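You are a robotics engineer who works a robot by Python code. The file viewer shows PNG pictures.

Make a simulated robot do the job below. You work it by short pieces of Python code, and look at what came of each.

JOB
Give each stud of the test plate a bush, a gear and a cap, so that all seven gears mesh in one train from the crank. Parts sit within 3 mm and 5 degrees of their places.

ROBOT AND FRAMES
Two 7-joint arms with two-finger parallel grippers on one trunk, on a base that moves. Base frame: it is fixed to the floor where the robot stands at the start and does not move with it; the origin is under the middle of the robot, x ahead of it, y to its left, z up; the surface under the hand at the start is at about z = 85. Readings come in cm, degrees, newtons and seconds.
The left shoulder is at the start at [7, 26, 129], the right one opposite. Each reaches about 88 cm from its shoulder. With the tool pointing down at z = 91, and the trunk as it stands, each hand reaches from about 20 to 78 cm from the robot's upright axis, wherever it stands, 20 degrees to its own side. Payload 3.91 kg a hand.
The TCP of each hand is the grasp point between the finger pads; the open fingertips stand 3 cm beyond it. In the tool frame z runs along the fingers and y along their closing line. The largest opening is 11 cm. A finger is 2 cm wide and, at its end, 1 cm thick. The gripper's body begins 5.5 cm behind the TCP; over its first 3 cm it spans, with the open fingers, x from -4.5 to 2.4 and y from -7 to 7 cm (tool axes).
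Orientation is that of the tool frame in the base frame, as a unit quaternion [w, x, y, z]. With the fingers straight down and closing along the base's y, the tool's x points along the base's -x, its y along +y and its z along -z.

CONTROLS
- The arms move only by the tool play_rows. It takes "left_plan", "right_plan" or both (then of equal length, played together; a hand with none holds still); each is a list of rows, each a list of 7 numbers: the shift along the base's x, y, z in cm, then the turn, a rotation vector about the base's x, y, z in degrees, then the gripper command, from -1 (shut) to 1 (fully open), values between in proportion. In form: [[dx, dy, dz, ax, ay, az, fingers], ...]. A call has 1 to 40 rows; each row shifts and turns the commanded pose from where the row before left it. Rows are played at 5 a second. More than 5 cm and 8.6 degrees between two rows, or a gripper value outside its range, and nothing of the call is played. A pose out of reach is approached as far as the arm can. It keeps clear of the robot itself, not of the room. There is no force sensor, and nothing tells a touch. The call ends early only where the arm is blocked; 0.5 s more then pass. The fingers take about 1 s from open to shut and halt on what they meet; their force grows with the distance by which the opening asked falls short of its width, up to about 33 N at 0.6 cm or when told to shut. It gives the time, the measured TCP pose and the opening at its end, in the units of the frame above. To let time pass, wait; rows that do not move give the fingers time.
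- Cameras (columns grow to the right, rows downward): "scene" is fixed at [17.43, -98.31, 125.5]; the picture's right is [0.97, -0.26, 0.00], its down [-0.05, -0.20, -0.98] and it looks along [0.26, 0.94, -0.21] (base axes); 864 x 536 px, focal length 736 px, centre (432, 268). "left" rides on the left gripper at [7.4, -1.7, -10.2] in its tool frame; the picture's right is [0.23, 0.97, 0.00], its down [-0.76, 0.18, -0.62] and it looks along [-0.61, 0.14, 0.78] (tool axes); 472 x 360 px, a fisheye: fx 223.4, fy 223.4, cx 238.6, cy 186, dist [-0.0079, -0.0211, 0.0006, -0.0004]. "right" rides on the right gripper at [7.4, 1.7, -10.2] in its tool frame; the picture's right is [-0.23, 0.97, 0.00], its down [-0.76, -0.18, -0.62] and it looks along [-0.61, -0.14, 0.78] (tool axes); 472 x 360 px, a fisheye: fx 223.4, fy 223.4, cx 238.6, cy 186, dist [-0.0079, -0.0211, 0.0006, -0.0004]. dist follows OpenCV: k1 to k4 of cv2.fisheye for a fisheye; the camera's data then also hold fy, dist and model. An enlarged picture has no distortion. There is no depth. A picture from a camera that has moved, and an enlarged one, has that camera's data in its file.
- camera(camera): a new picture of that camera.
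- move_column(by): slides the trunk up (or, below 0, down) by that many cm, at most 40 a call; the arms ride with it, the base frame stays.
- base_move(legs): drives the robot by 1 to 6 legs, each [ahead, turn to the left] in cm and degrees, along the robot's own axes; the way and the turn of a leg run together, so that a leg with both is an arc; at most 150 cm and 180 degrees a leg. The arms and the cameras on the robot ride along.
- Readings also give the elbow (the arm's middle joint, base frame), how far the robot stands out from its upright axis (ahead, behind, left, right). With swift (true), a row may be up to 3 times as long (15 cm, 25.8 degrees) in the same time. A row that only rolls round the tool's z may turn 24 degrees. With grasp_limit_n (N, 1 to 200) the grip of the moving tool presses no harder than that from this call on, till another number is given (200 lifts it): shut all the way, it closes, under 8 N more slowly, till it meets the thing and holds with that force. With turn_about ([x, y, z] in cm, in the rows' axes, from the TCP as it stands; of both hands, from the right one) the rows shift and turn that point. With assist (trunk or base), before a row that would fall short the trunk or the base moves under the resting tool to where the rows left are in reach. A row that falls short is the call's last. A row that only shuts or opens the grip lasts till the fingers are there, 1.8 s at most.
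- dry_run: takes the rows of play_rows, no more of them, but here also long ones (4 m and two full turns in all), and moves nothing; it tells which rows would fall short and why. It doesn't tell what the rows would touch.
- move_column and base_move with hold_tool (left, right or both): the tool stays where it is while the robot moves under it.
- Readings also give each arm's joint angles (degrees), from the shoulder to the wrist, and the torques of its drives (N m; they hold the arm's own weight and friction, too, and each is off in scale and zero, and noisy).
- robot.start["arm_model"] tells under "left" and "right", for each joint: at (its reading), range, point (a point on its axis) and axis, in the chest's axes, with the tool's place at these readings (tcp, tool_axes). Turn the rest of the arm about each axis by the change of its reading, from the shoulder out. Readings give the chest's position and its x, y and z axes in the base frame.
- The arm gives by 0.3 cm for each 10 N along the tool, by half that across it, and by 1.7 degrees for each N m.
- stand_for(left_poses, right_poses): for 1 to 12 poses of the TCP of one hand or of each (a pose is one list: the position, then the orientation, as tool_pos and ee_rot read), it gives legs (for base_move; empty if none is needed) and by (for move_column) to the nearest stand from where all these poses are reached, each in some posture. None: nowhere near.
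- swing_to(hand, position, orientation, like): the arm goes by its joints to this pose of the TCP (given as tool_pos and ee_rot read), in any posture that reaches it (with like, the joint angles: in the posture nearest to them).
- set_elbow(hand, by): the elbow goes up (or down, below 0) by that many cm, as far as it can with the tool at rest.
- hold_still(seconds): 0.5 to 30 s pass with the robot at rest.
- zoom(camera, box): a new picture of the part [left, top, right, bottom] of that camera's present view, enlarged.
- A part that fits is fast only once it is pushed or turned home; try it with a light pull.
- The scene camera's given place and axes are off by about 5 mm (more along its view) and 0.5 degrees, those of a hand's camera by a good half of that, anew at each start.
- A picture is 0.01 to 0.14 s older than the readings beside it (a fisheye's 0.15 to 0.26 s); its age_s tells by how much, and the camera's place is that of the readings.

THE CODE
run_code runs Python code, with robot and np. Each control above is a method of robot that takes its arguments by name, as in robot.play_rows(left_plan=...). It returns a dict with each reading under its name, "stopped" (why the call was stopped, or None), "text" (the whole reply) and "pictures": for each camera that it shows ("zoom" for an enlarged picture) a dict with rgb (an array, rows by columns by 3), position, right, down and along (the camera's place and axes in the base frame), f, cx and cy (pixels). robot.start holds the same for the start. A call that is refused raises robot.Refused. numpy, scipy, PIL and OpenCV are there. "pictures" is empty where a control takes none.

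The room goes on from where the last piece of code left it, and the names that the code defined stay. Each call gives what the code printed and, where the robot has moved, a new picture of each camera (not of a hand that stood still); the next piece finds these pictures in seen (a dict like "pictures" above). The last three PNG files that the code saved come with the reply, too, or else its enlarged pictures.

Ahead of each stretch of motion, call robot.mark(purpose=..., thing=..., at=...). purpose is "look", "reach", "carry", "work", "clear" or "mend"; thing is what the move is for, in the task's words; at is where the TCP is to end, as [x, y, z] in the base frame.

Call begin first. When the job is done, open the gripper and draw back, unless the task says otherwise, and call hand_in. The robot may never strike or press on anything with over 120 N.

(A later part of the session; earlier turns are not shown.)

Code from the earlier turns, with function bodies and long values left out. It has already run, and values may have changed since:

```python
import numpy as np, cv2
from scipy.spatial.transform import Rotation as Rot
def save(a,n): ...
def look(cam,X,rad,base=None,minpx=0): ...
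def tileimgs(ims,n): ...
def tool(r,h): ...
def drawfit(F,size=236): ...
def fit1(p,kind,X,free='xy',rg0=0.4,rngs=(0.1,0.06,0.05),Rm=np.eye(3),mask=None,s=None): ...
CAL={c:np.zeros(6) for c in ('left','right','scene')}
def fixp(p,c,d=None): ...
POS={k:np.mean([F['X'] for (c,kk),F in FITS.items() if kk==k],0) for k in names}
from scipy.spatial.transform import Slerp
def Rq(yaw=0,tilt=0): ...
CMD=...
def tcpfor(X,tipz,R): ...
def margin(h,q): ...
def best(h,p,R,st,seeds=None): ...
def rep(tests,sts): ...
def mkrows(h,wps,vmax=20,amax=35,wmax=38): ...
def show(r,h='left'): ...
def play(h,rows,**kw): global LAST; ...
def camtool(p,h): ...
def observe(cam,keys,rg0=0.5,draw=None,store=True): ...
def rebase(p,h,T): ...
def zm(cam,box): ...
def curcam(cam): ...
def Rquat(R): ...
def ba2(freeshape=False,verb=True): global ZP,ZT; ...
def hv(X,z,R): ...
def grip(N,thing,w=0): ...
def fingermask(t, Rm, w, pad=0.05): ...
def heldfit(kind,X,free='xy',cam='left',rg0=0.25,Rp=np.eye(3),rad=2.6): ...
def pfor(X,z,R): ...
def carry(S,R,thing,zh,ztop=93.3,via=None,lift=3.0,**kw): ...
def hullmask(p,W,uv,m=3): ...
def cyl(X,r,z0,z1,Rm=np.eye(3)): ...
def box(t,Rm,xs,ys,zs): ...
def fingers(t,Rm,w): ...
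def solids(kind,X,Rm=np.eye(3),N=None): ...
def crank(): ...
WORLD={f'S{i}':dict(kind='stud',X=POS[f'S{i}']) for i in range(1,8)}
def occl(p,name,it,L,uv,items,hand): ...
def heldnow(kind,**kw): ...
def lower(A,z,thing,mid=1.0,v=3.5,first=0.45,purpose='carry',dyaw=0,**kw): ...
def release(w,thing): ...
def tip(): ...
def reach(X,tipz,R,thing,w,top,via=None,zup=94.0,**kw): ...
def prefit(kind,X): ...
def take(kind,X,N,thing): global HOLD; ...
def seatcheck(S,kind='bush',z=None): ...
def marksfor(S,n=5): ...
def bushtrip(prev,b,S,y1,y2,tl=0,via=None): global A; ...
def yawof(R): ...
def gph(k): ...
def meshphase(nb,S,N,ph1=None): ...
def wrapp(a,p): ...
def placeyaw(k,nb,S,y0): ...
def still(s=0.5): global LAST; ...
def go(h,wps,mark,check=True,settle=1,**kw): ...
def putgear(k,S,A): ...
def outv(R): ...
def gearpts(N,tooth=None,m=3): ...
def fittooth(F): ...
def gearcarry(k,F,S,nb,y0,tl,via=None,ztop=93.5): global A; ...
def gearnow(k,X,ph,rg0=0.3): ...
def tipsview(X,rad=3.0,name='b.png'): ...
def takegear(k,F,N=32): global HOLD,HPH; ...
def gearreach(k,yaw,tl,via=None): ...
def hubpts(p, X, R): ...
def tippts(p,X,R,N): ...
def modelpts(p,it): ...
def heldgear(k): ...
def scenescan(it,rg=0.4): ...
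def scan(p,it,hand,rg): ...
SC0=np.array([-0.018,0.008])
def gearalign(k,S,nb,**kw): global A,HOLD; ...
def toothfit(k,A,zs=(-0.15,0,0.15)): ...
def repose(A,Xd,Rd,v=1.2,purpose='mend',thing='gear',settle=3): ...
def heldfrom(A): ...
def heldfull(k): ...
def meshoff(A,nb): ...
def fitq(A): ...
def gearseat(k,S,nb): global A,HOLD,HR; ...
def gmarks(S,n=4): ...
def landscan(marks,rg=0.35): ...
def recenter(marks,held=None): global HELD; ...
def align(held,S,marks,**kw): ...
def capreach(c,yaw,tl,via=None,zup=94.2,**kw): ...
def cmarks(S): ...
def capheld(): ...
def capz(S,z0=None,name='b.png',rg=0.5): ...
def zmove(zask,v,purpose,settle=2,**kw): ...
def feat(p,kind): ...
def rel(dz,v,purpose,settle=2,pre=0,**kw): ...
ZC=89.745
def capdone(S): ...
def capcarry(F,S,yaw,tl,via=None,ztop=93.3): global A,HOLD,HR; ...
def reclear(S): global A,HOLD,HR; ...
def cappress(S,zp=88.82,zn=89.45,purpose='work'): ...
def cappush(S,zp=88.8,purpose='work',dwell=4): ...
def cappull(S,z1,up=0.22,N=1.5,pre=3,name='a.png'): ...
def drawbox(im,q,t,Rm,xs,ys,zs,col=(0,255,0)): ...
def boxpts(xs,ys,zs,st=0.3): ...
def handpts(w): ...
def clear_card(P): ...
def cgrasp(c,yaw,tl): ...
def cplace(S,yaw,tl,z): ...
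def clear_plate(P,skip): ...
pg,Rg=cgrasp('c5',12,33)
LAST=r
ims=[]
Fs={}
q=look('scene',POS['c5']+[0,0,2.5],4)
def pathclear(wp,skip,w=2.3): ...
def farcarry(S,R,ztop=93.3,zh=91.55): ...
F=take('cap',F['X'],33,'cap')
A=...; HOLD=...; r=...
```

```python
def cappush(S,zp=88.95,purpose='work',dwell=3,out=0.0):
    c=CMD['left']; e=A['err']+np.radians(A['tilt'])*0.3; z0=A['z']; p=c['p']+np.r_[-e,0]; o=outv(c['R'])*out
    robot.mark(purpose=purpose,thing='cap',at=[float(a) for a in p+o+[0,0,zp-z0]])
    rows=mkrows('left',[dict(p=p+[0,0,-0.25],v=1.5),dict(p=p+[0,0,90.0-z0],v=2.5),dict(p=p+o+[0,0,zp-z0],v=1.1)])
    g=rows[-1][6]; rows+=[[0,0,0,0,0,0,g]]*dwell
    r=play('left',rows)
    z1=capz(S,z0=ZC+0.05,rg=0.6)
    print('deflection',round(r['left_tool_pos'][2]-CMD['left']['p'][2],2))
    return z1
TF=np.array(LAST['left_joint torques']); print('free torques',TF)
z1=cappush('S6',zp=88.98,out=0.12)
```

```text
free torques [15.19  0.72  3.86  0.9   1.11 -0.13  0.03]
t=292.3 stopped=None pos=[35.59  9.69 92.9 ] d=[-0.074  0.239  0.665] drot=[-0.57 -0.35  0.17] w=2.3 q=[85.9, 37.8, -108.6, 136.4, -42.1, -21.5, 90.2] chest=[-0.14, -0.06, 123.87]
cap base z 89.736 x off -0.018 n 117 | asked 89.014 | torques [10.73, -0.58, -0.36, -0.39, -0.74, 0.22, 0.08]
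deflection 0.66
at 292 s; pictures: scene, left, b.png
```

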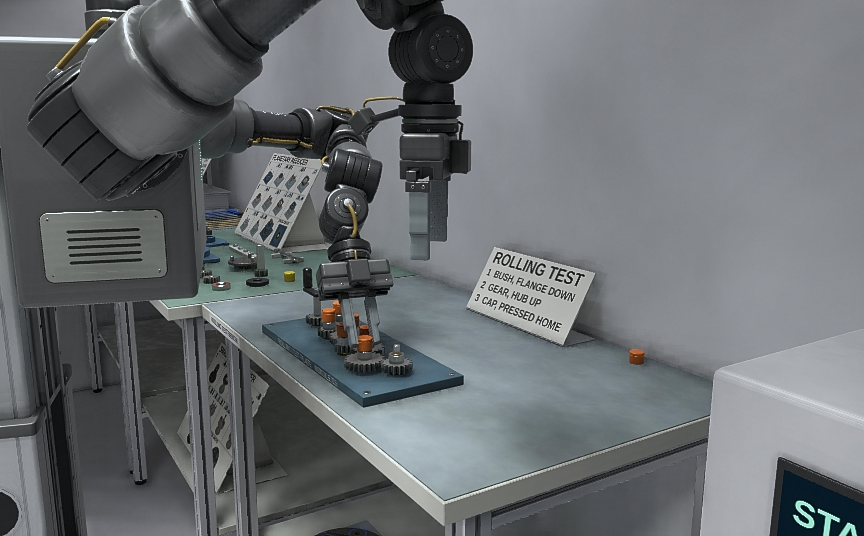

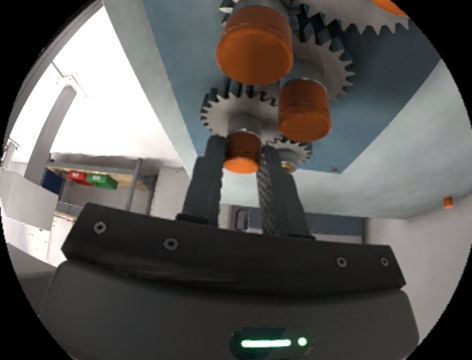

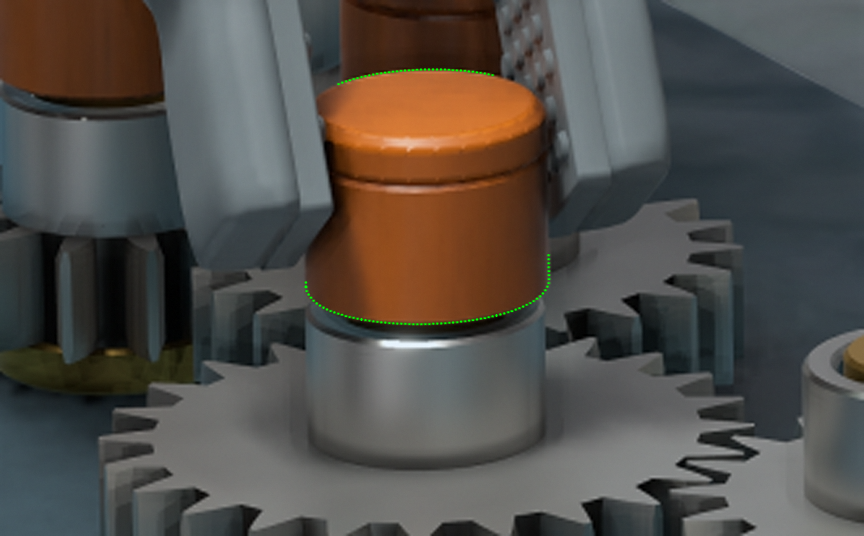

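```python
def cappull(S,z1,up=0.3,N=1.5,pre=3,name='a.png',out=0.0):
    c=CMD['left']; d=LAST['left_tool_pos'][2]-c['p'][2]
    r=go('left',[dict(p=c['p']-outv(c['R'])*out+[0,0,max(d-0.06,0.02)],v=2)],('work','cap'),settle=0,check=False); t0=np.array(r['left_joint torques'])
    r=rel(up,0.6,'work',pre=pre,settle=2,grasp_limit_n=N); z2=capz(S,z0=ZC+0.05,rg=0.4,name=name)
    print('rose by',round(z2-z1,3),'deflection',round(r['left_tool_pos'][2]-CMD['left']['p'][2],2),'torques less free',np.round(t0-TF,2),np.round(np.array(r['left_joint torques'])-TF,2))
    return abs(z2-z1)<0.03
ok=cappull('S6',z1,up=0.28,out=0.12); print(ok)
```

```text
t=292.9 stopped=None pos=[35.6   9.68 92.91] d=[-0.054  0.11   0.07 ] drot=[-0.32 -0.09  0.18] w=2.3 q=[86.0, 37.7, -108.6, 136.6, -42.4, -21.4, 90.6] chest=[-0.06, -0.03, 123.72]
t=294.6 stopped=None pos=[35.59  9.67 92.87] d=[-0.064  0.1   -0.25 ] drot=[-0.06 -0.22 -0.03] w=2.39 q=[86.0, 37.5, -108.6, 136.8, -42.7, -21.7, 90.8] chest=[0.11, 0.05, 123.76]
cap base z 89.739 x off -0.019 n 117 | asked 89.899 | torques [15.81, 0.4, 4.36, 1.37, 1.37, 0.3, 0.03]
rose by 0.002 deflection -0.25 torques less free [-0.52 -0.47 -0.73  0.04 -0.6   0.21 -0.02] [ 0.62 -0.32  0.5   0.47  0.26  0.43  0.  ]
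True
at 295 s; pictures: scene, a.png
```

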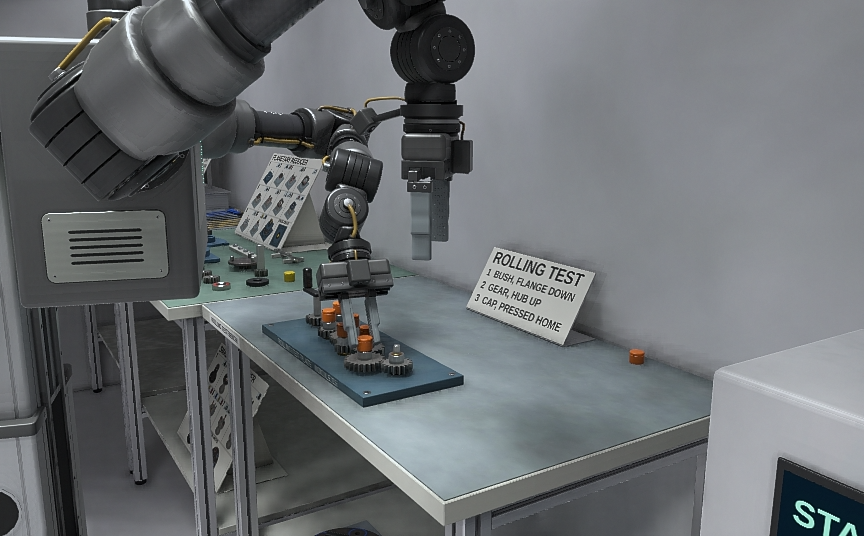

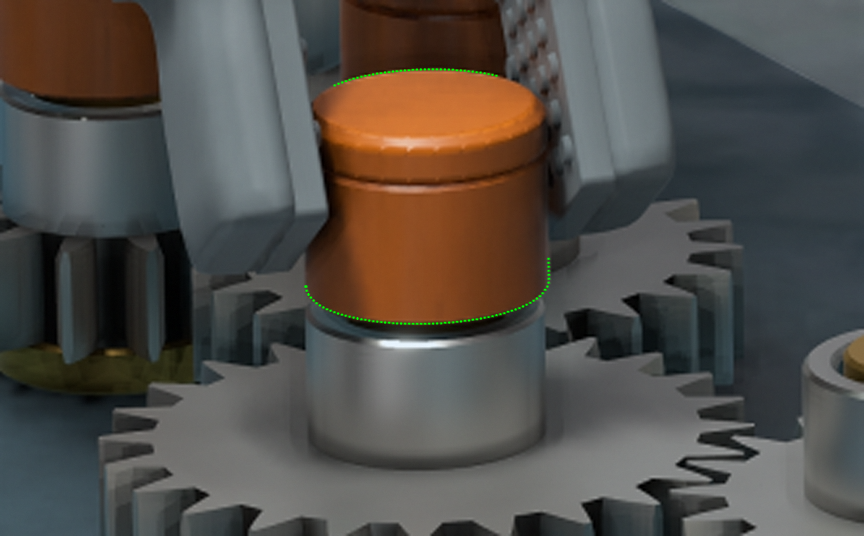

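```python
capdone('S6')
Rg=None
for yaw,tl in [(8,40),(8,42),(6,44),(4,46)]:
    pg,R_=cgrasp('c6',yaw,tl); pre=pg-5*R_[:,2]; c=CMD['left']
    sl=Slerp([0,1],Rot.from_matrix([c['R'],R_]))
    wp=[dict(p=tcpfor(tip(),95.0,c['R']),R=c['R'],b=2.2,v=14),dict(p=pg-10*R_[:,2],R=R_,b=4,w=3.9),dict(p=pg,R=R_,v=8)]
    rows=mkrows('left',wp); d=robot.dry_run(left_plan=rows); print(yaw,tl,len(rows),d['text'][:400])
    if 'every row is in reach' in d['text']: Rg=R_; pathclear(wp,'S6',3.9); break
```

```text
t=295.2 stopped=None pos=[35.46  9.59 93.14] d=[-0.194  0.02   0.02 ] drot=[-0.06 -0.22 -0.03] w=3.86 q=[86.2, 37.5, -108.6, 136.9, -42.7, -21.7, 91.0] chest=[0.0, -0.04, 123.72]
8 40 23 every row is in reach
23 rows; least clearance plate, card, wall [1.3 7.  1.3]
at 295 s; pictures: scene, left
```

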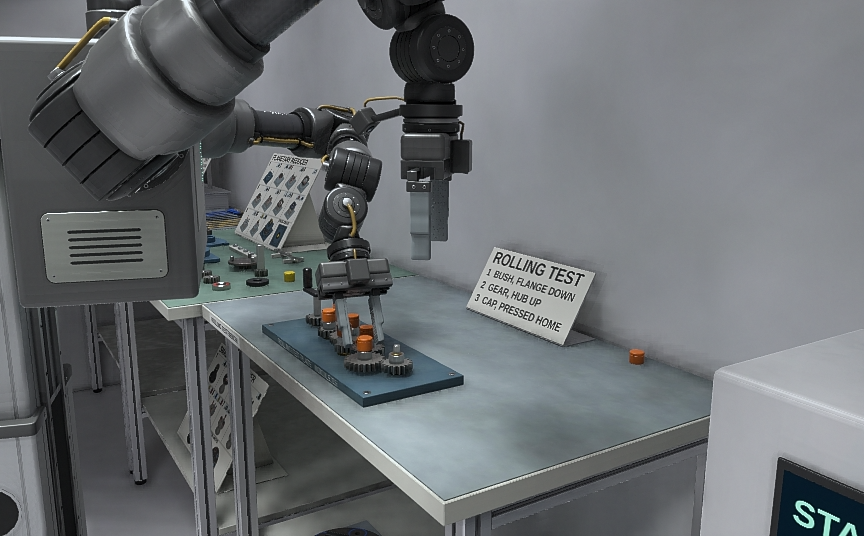

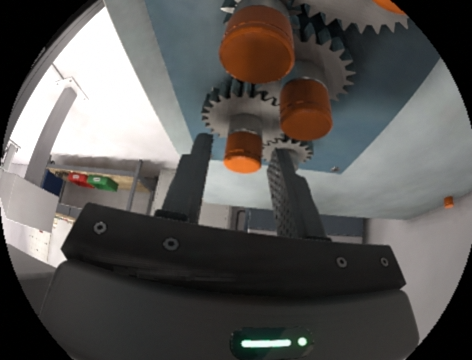

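```python
wp[-1]['p']=pg+[0,0,0.04]
r=go('left',wp,('reach','cap'),settle=2)
F=prefit('cap',POS['c6']); q=look('scene',POS['c6']+[0,0,2.5],4); save(tileimgs([F['p']['rgb'],drawfit(F,472)],2),'c.png'); save(q['rgb'],'a.png')
```

```text
t=301.0 stopped=None pos=[78.8   4.11 88.28] d=[-0.118  0.007  0.043] drot=[-0.16 -0.33 -0.14] w=3.86 q=[74.7, -14.9, -88.2, 12.4, -39.1, -28.1, 111.6] chest=[0.05, -0.09, 124.0]
before grip: in tool [ 0.783 -0.059  3.63 ] moved [ 0.256 -0.016] res 1.02
at 301 s; pictures: scene, left, c.png, a.png
```

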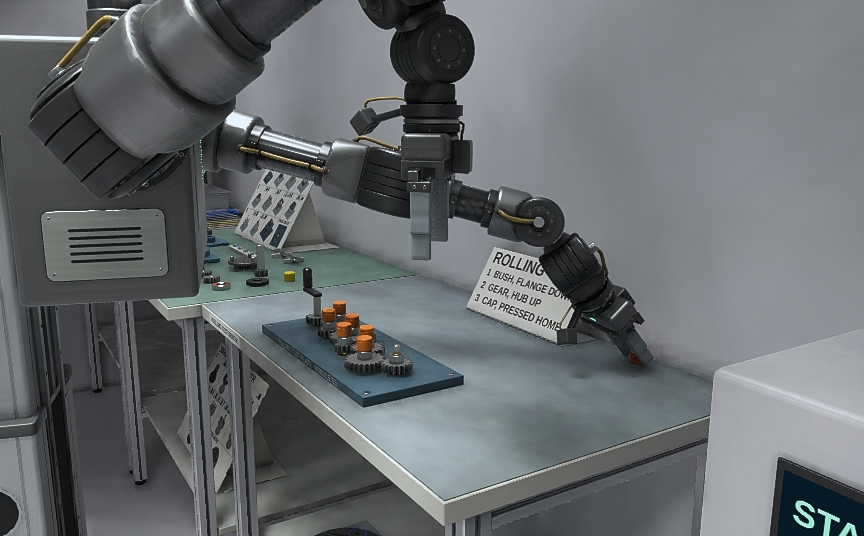

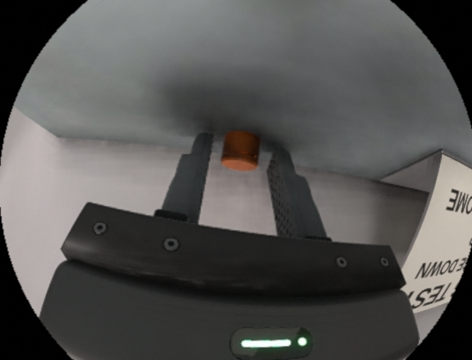

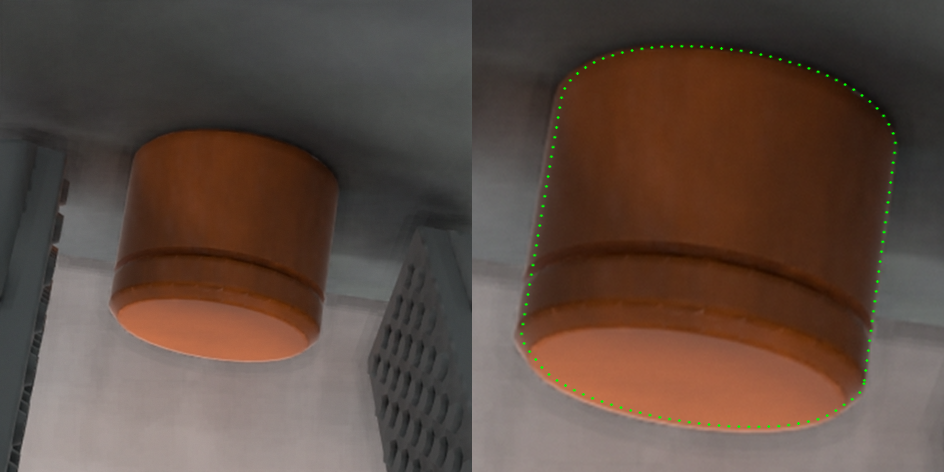

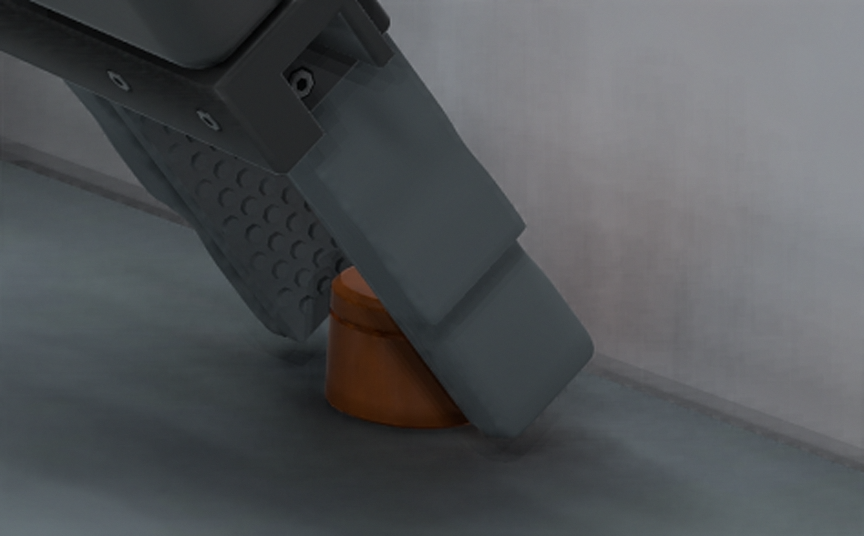

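```python
r=grip(33,'cap'); t,Rm=tool(LAST,'left')
F=heldfit('cap',POS['c6'],free='xyz'); print('hand cam',F['tool'],'by scene',(POS['c6']-t)@Rm)
HOLD=0.5*(F['tool']+(POS['c6']-t)@Rm); HOLD[1]=F['tool'][1]
if 2.1<LAST['left_gripper_width']<2.5 and np.linalg.norm(F['X']-POS['c6'])<0.5:
    wp=farcarry('S7',Rq(-68,40),zh=91.6); m=pathclear(wp,'S7')
    if m.min()>0.7:
        r=go('left',wp,('carry','cap'),settle=2)
        if r is not None and not r['stopped']:
            A=align(heldnow('cap'),'S7',cmarks('S7'),tiltprior=0.5); HOLD,HR=heldfrom(A)
```

```text
t=301.8 stopped=None pos=[78.83  4.14 88.29] d=[-0.088  0.037  0.053] drot=[-0.16 -0.33 -0.14] w=2.3 q=[74.6, -15.2, -87.7, 11.7, -38.8, -28.1, 110.9] chest=[0.04, -0.05, 124.01]
hand cam [ 0.93  -0.02   3.451] by scene [ 1.007 -0.034  3.453]
18 rows; least clearance plate, card, wall [2.4 7.1 1.7]
t=305.9 stopped=None pos=[39.42  6.88 94.86] d=[-0.093  0.061 -0.007] drot=[ 0.14 -0.33 -0.09] w=2.3 q=[67.1, 36.5, -80.7, 136.2, -59.9, -32.4, 104.1] chest=[0.06, -0.04, 124.05]
G7 camera shift [-0.029 -0.03 ] 49
G6 camera shift [-0.056  0.016] 91
C6 camera shift [-0.079  0.007] 182
C5 camera shift [-0.073  0.004] 206
recentred by [-0.064  0.005]
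scan shift [ 0.024 -0.108  0.013] misfit [-0.01  -0.015  0.012 -0.013]
lH:132/0.04mm lG7:49/0.02mm lG6:91/0.02mm lC6:232/0.05mm lC5:255/0.05mm sH:64/0.03mm sS7:77/0.08mm
cam d [ 0.004  0.01  -0.029 -0.088 -0.007 -0.114] scene [ 0.017 -0.009]
held err [-0.125 -0.011] z 91.575 lean [-0.487 -0.579] sd [0.007 0.014 0.006 0.23  0.264 0.01 ] in tool [ 0.913 -0.014  3.508]
 phase G7 -52.65; phase G6 -26.41; phase G5 -11.62; phase G4 3.95;
at 306 s; pictures: scene, left, a.png
```

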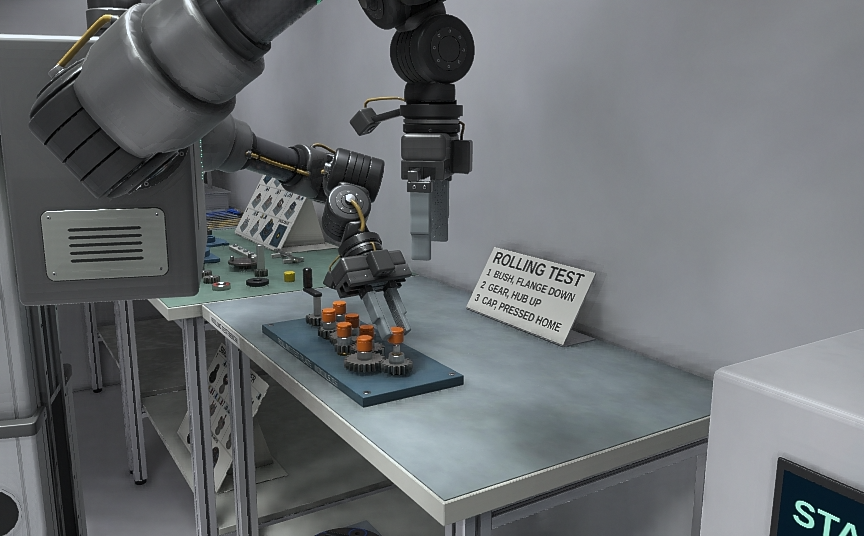

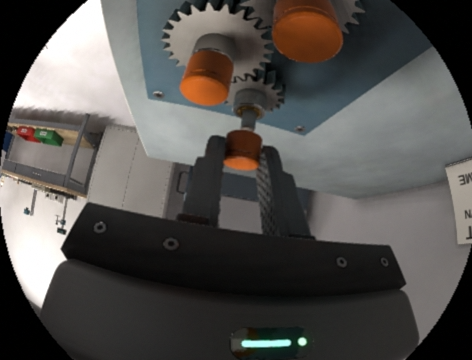

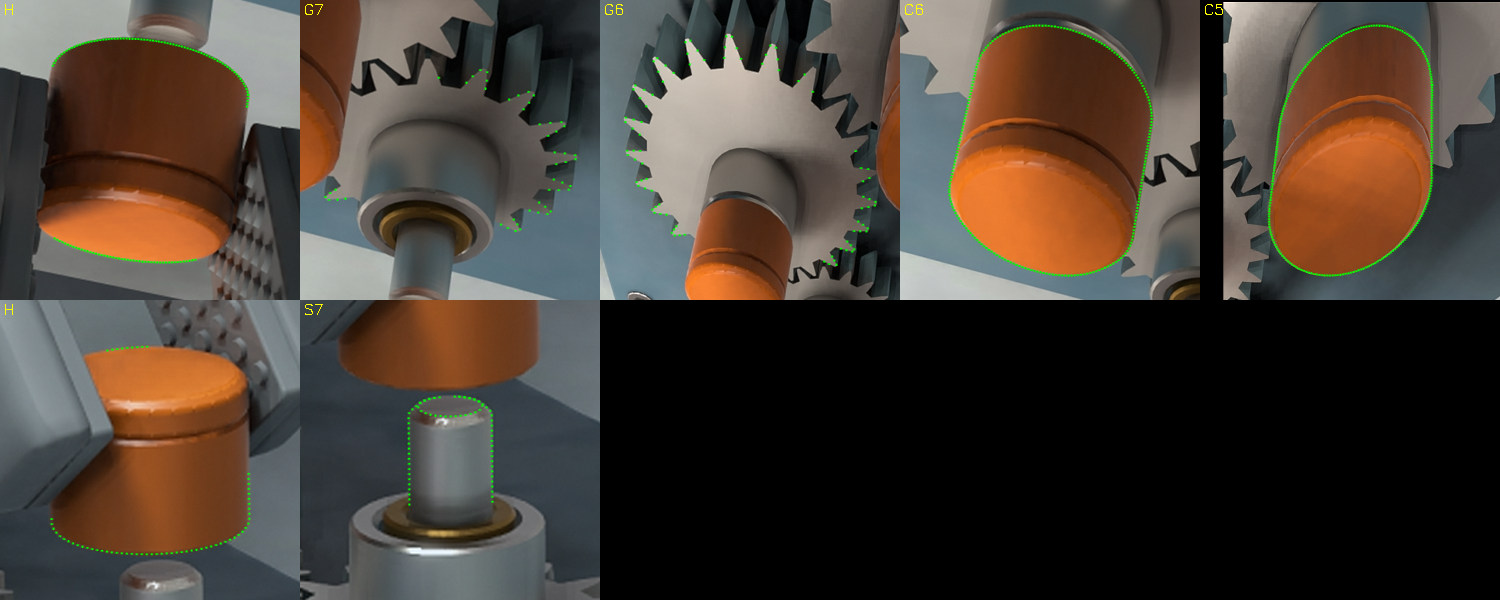

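```python
t,Rm=tool(LAST,'left')
qb=fixp(look('scene',np.array([36,15,96.]),8),CAL['scene']); im=qb['rgb'].copy()
drawbox(im,qb,t,Rm,(6,10),(-3.5,0.2),(-13,-9.5)); save(im,'b.png')
P=t+[0.125,0,-2.1]+handpts(3.9)@Rm.T; print(clear_plate(P,'S7'))
cam=t+boxpts((6,10),(-3.5,0.2),(-13,-9.5),0.5)@Rm.T; print(cam.min(0),cam.max(0))
```

```text
[ 8.8  5.2  2.1  2.6  3.9  0.8 15.9]
[30.112 15.501 95.689] [ 35.528  21.812 100.964]
at 306 s; pictures: b.png
```

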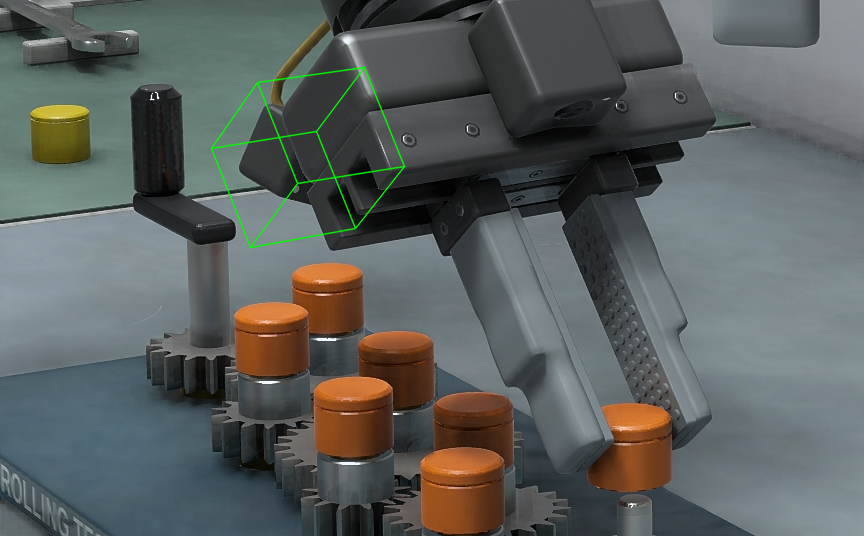

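```python
TF=np.array(LAST['left_joint torques']); print('free torques',TF)
z1=cappush('S7',zp=89.0,out=0.13)
if abs(z1-89.74)<0.025 and not LAST['stopped']:
    ok=cappull('S7',z1,up=0.28,out=0.13); print(ok)
```

```text
free torques [15.86  1.6   4.3   0.86  1.13 -0.04  0.1 ]
t=308.4 stopped=None pos=[39.53  6.9  93.07] d=[-0.159  0.188  0.779] drot=[-0.51 -0.2  -0.09] w=2.3 q=[62.9, 37.4, -80.2, 133.7, -56.7, -33.4, 97.8] chest=[-0.15, 0.07, 123.99]
cap base z 89.740 x off -0.025 n 102 | asked 89.017 | torques [11.43, 1.52, 0.24, -1.19, -0.5, 0.09, 0.04]
deflection 0.78
t=309.3 stopped=None pos=[39.54  6.89 93.08] d=[-0.1    0.057  0.07 ] drot=[-0.23 -0.17  0.07] w=2.3 q=[63.3, 37.1, -80.3, 134.0, -57.4, -33.6, 98.7] chest=[-0.02, -0.04, 123.94]
t=311.0 stopped=None pos=[39.48  6.88 93.12] d=[-0.16   0.047 -0.17 ] drot=[0.15 0.01 0.13] w=2.39 q=[64.1, 36.7, -80.6, 134.2, -58.3, -33.5, 100.3] chest=[0.01, -0.09, 123.96]
cap base z 89.741 x off -0.022 n 107 | asked 90.015 | torques [16.68, 1.83, 5.02, 1.67, 1.68, -0.24, 0.05]
rose by 0.001 deflection -0.17 torques less free [ 0.44 -0.75 -0.16  1.2   0.12  0.07 -0.04] [ 0.82  0.23  0.72  0.81  0.55 -0.2  -0.05]
True
at 311 s; pictures: scene, left, b.png, a.png
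```

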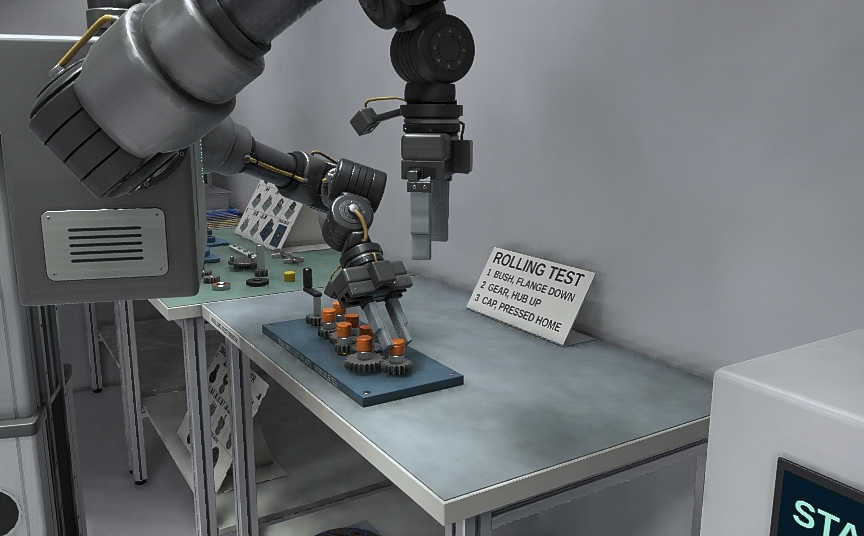

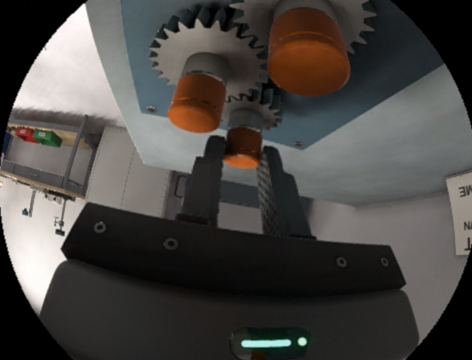

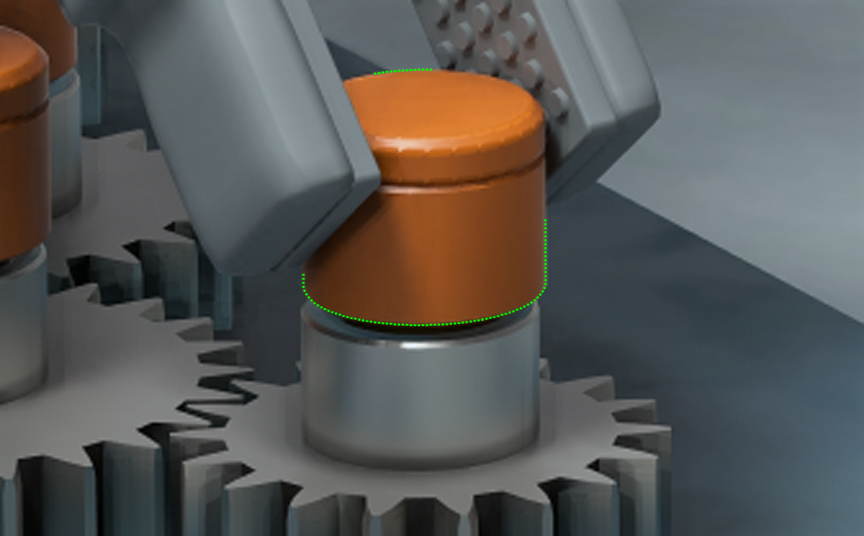

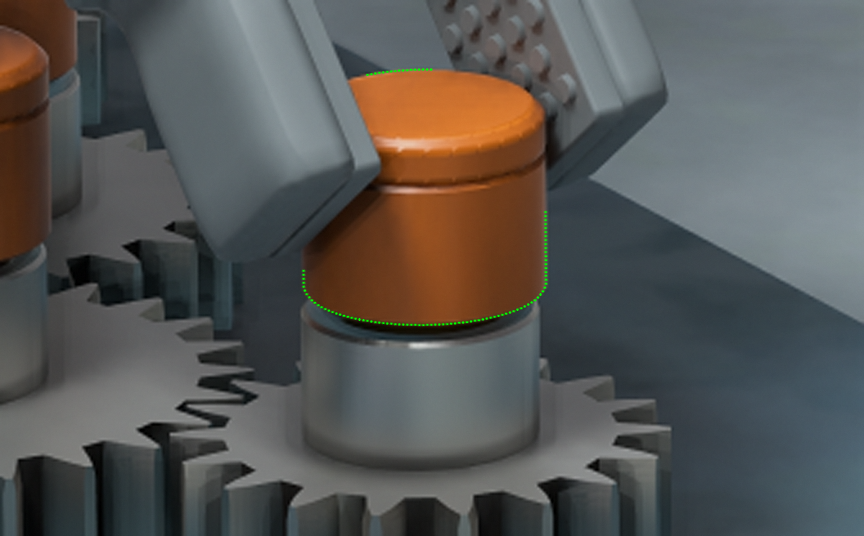

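```python
release(3.4,'cap'); WORLD['C7']=dict(kind='cap',X=np.r_[POS['S7'][:2],ZC])
c=CMD['left']
for end in [(45,26,106),(48,24,106),(50,22,106)]:
    wp=[dict(p=c['p']+[0,0,6],R=c['R'],b=2.5,v=12),dict(p=np.array(end,float),R=Rq(-60,0),w=11)]
    rows=mkrows('left',wp); d=robot.dry_run(left_plan=rows); print(end,d['text'][:200])
    if 'every row is in reach' in d['text']:
        pathclear(wp,'S7',3.4); r=go('left',wp,('clear','cap'),settle=2,grasp_limit_n=200); break
```

```text
t=311.6 stopped=None pos=[39.53  6.82 93.44] d=[-0.11  -0.013  0.15 ] drot=[ 0.15 -0.11  0.27] w=3.34 q=[64.3, 36.6, -80.6, 134.2, -58.3, -33.4, 100.4] chest=[-0.01, -0.09, 123.97]
(45, 26, 106) every row is in reach
11 rows; least clearance plate, card, wall [ 1.7 26.  25. ]
t=314.3 stopped=None pos=[ 44.86  26.12 106.03] d=[-0.14  0.12  0.03] drot=[ 0.04 -0.16 -0.1 ] w=10.77 q=[120.1, 37.7, -115.9, 123.5, -71.6, 15.8, 112.8] chest=[-0.01, -0.06, 123.91]
at 314 s; pictures: scene, left
```

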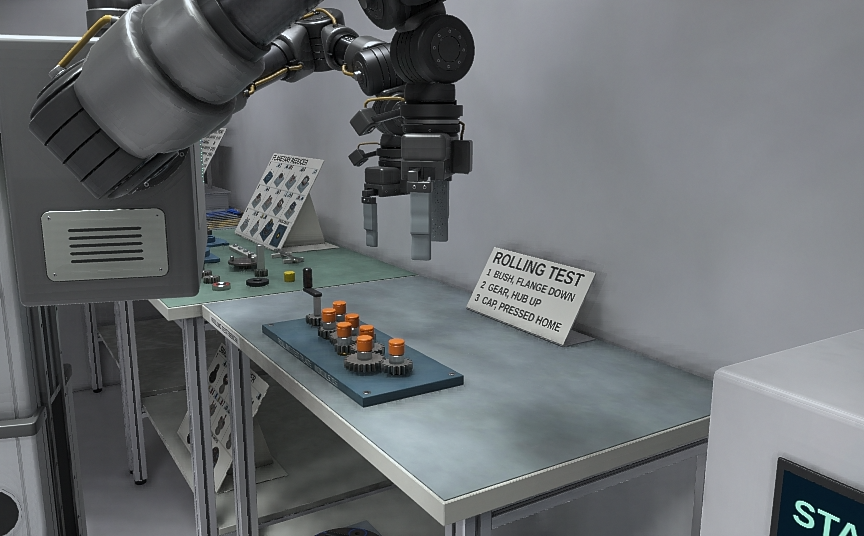

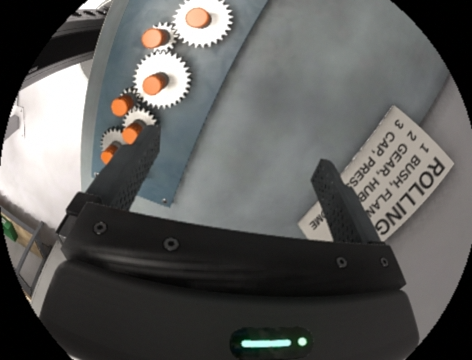

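```python
for i in range(1,8):
    print(i,end=' ')
    try: capz(f'S{i}',z0=ZC,name=None,rg=0.2)
    except Exception as e: print('err',e)
q=look('scene',np.array([35.5,18,89.5]),6.5); save(q['rgb'],'a.png')
q1=look('left',np.array([34,24,88.]),9); q2=look('right',np.array([36.5,12,88.]),9); save(tileimgs([q1['rgb'],q2['rgb']],2),'b.png')
q3=look('right',np.array([33,28,88.]),10); save(q3['rgb'],'c.png')
```

```text
1 cap base z 89.750 x off -0.011 n 156 | asked 102.492 | torques [16.53, -3.1, 3.97, -2.21, 0.13, -0.06, 0.13]
2 cap base z 89.746 x off -0.020 n 173 | asked 102.492 | torques [16.53, -3.1, 3.97, -2.21, 0.13, -0.06, 0.13]
3 cap base z 89.743 x off -0.019 n 150 | asked 102.492 | torques [16.53, -3.1, 3.97, -2.21, 0.13, -0.06, 0.13]
4 cap base z 89.742 x off -0.025 n 190 | asked 102.492 | torques [16.53, -3.1, 3.97, -2.21, 0.13, -0.06, 0.13]
5 cap base z 89.740 x off -0.014 n 146 | asked 102.492 | torques [16.53, -3.1, 3.97, -2.21, 0.13, -0.06, 0.13]
6 cap base z 89.744 x off -0.024 n 203 | asked 102.492 | torques [16.53, -3.1, 3.97, -2.21, 0.13, -0.06, 0.13]
7 cap base z 89.742 x off -0.026 n 221 | asked 102.492 | torques [16.53, -3.1, 3.97, -2.21, 0.13, -0.06, 0.13]
at 314 s; pictures: a.png, b.png, c.png
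```

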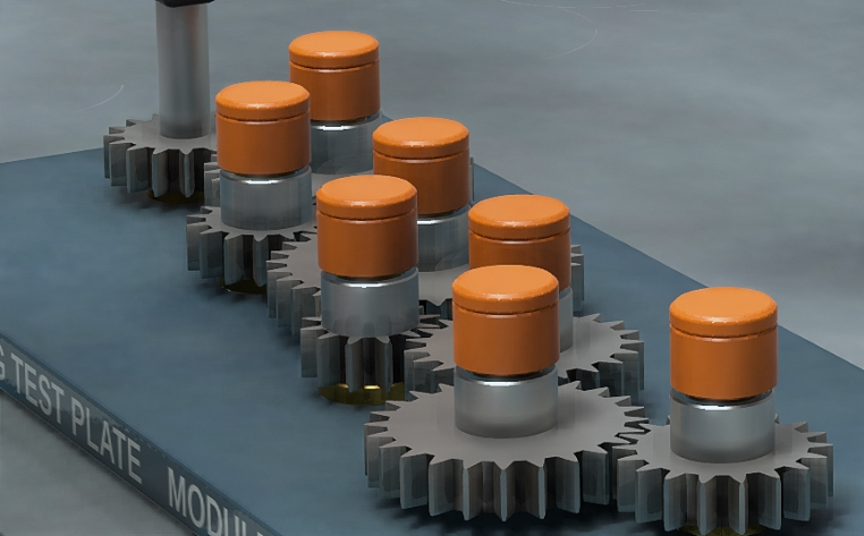

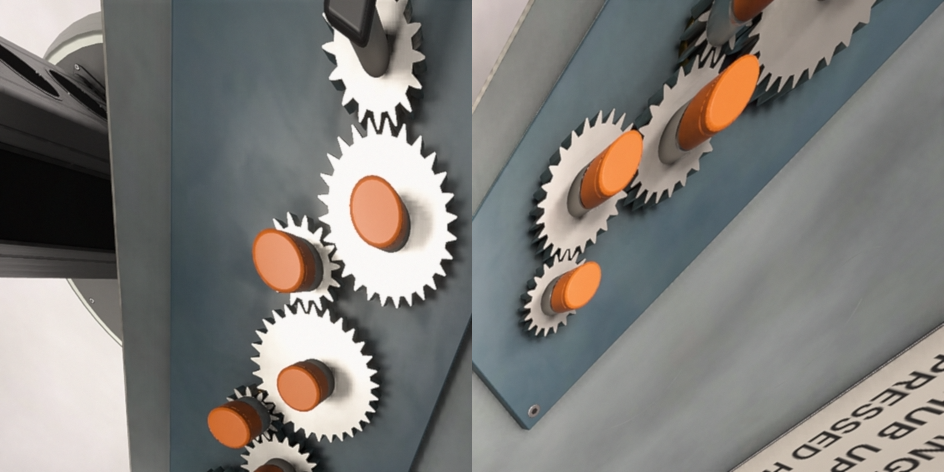

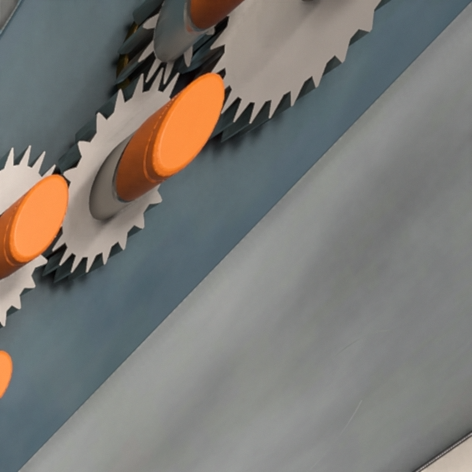

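Request:
hand_in()

```text
Handed in.
```

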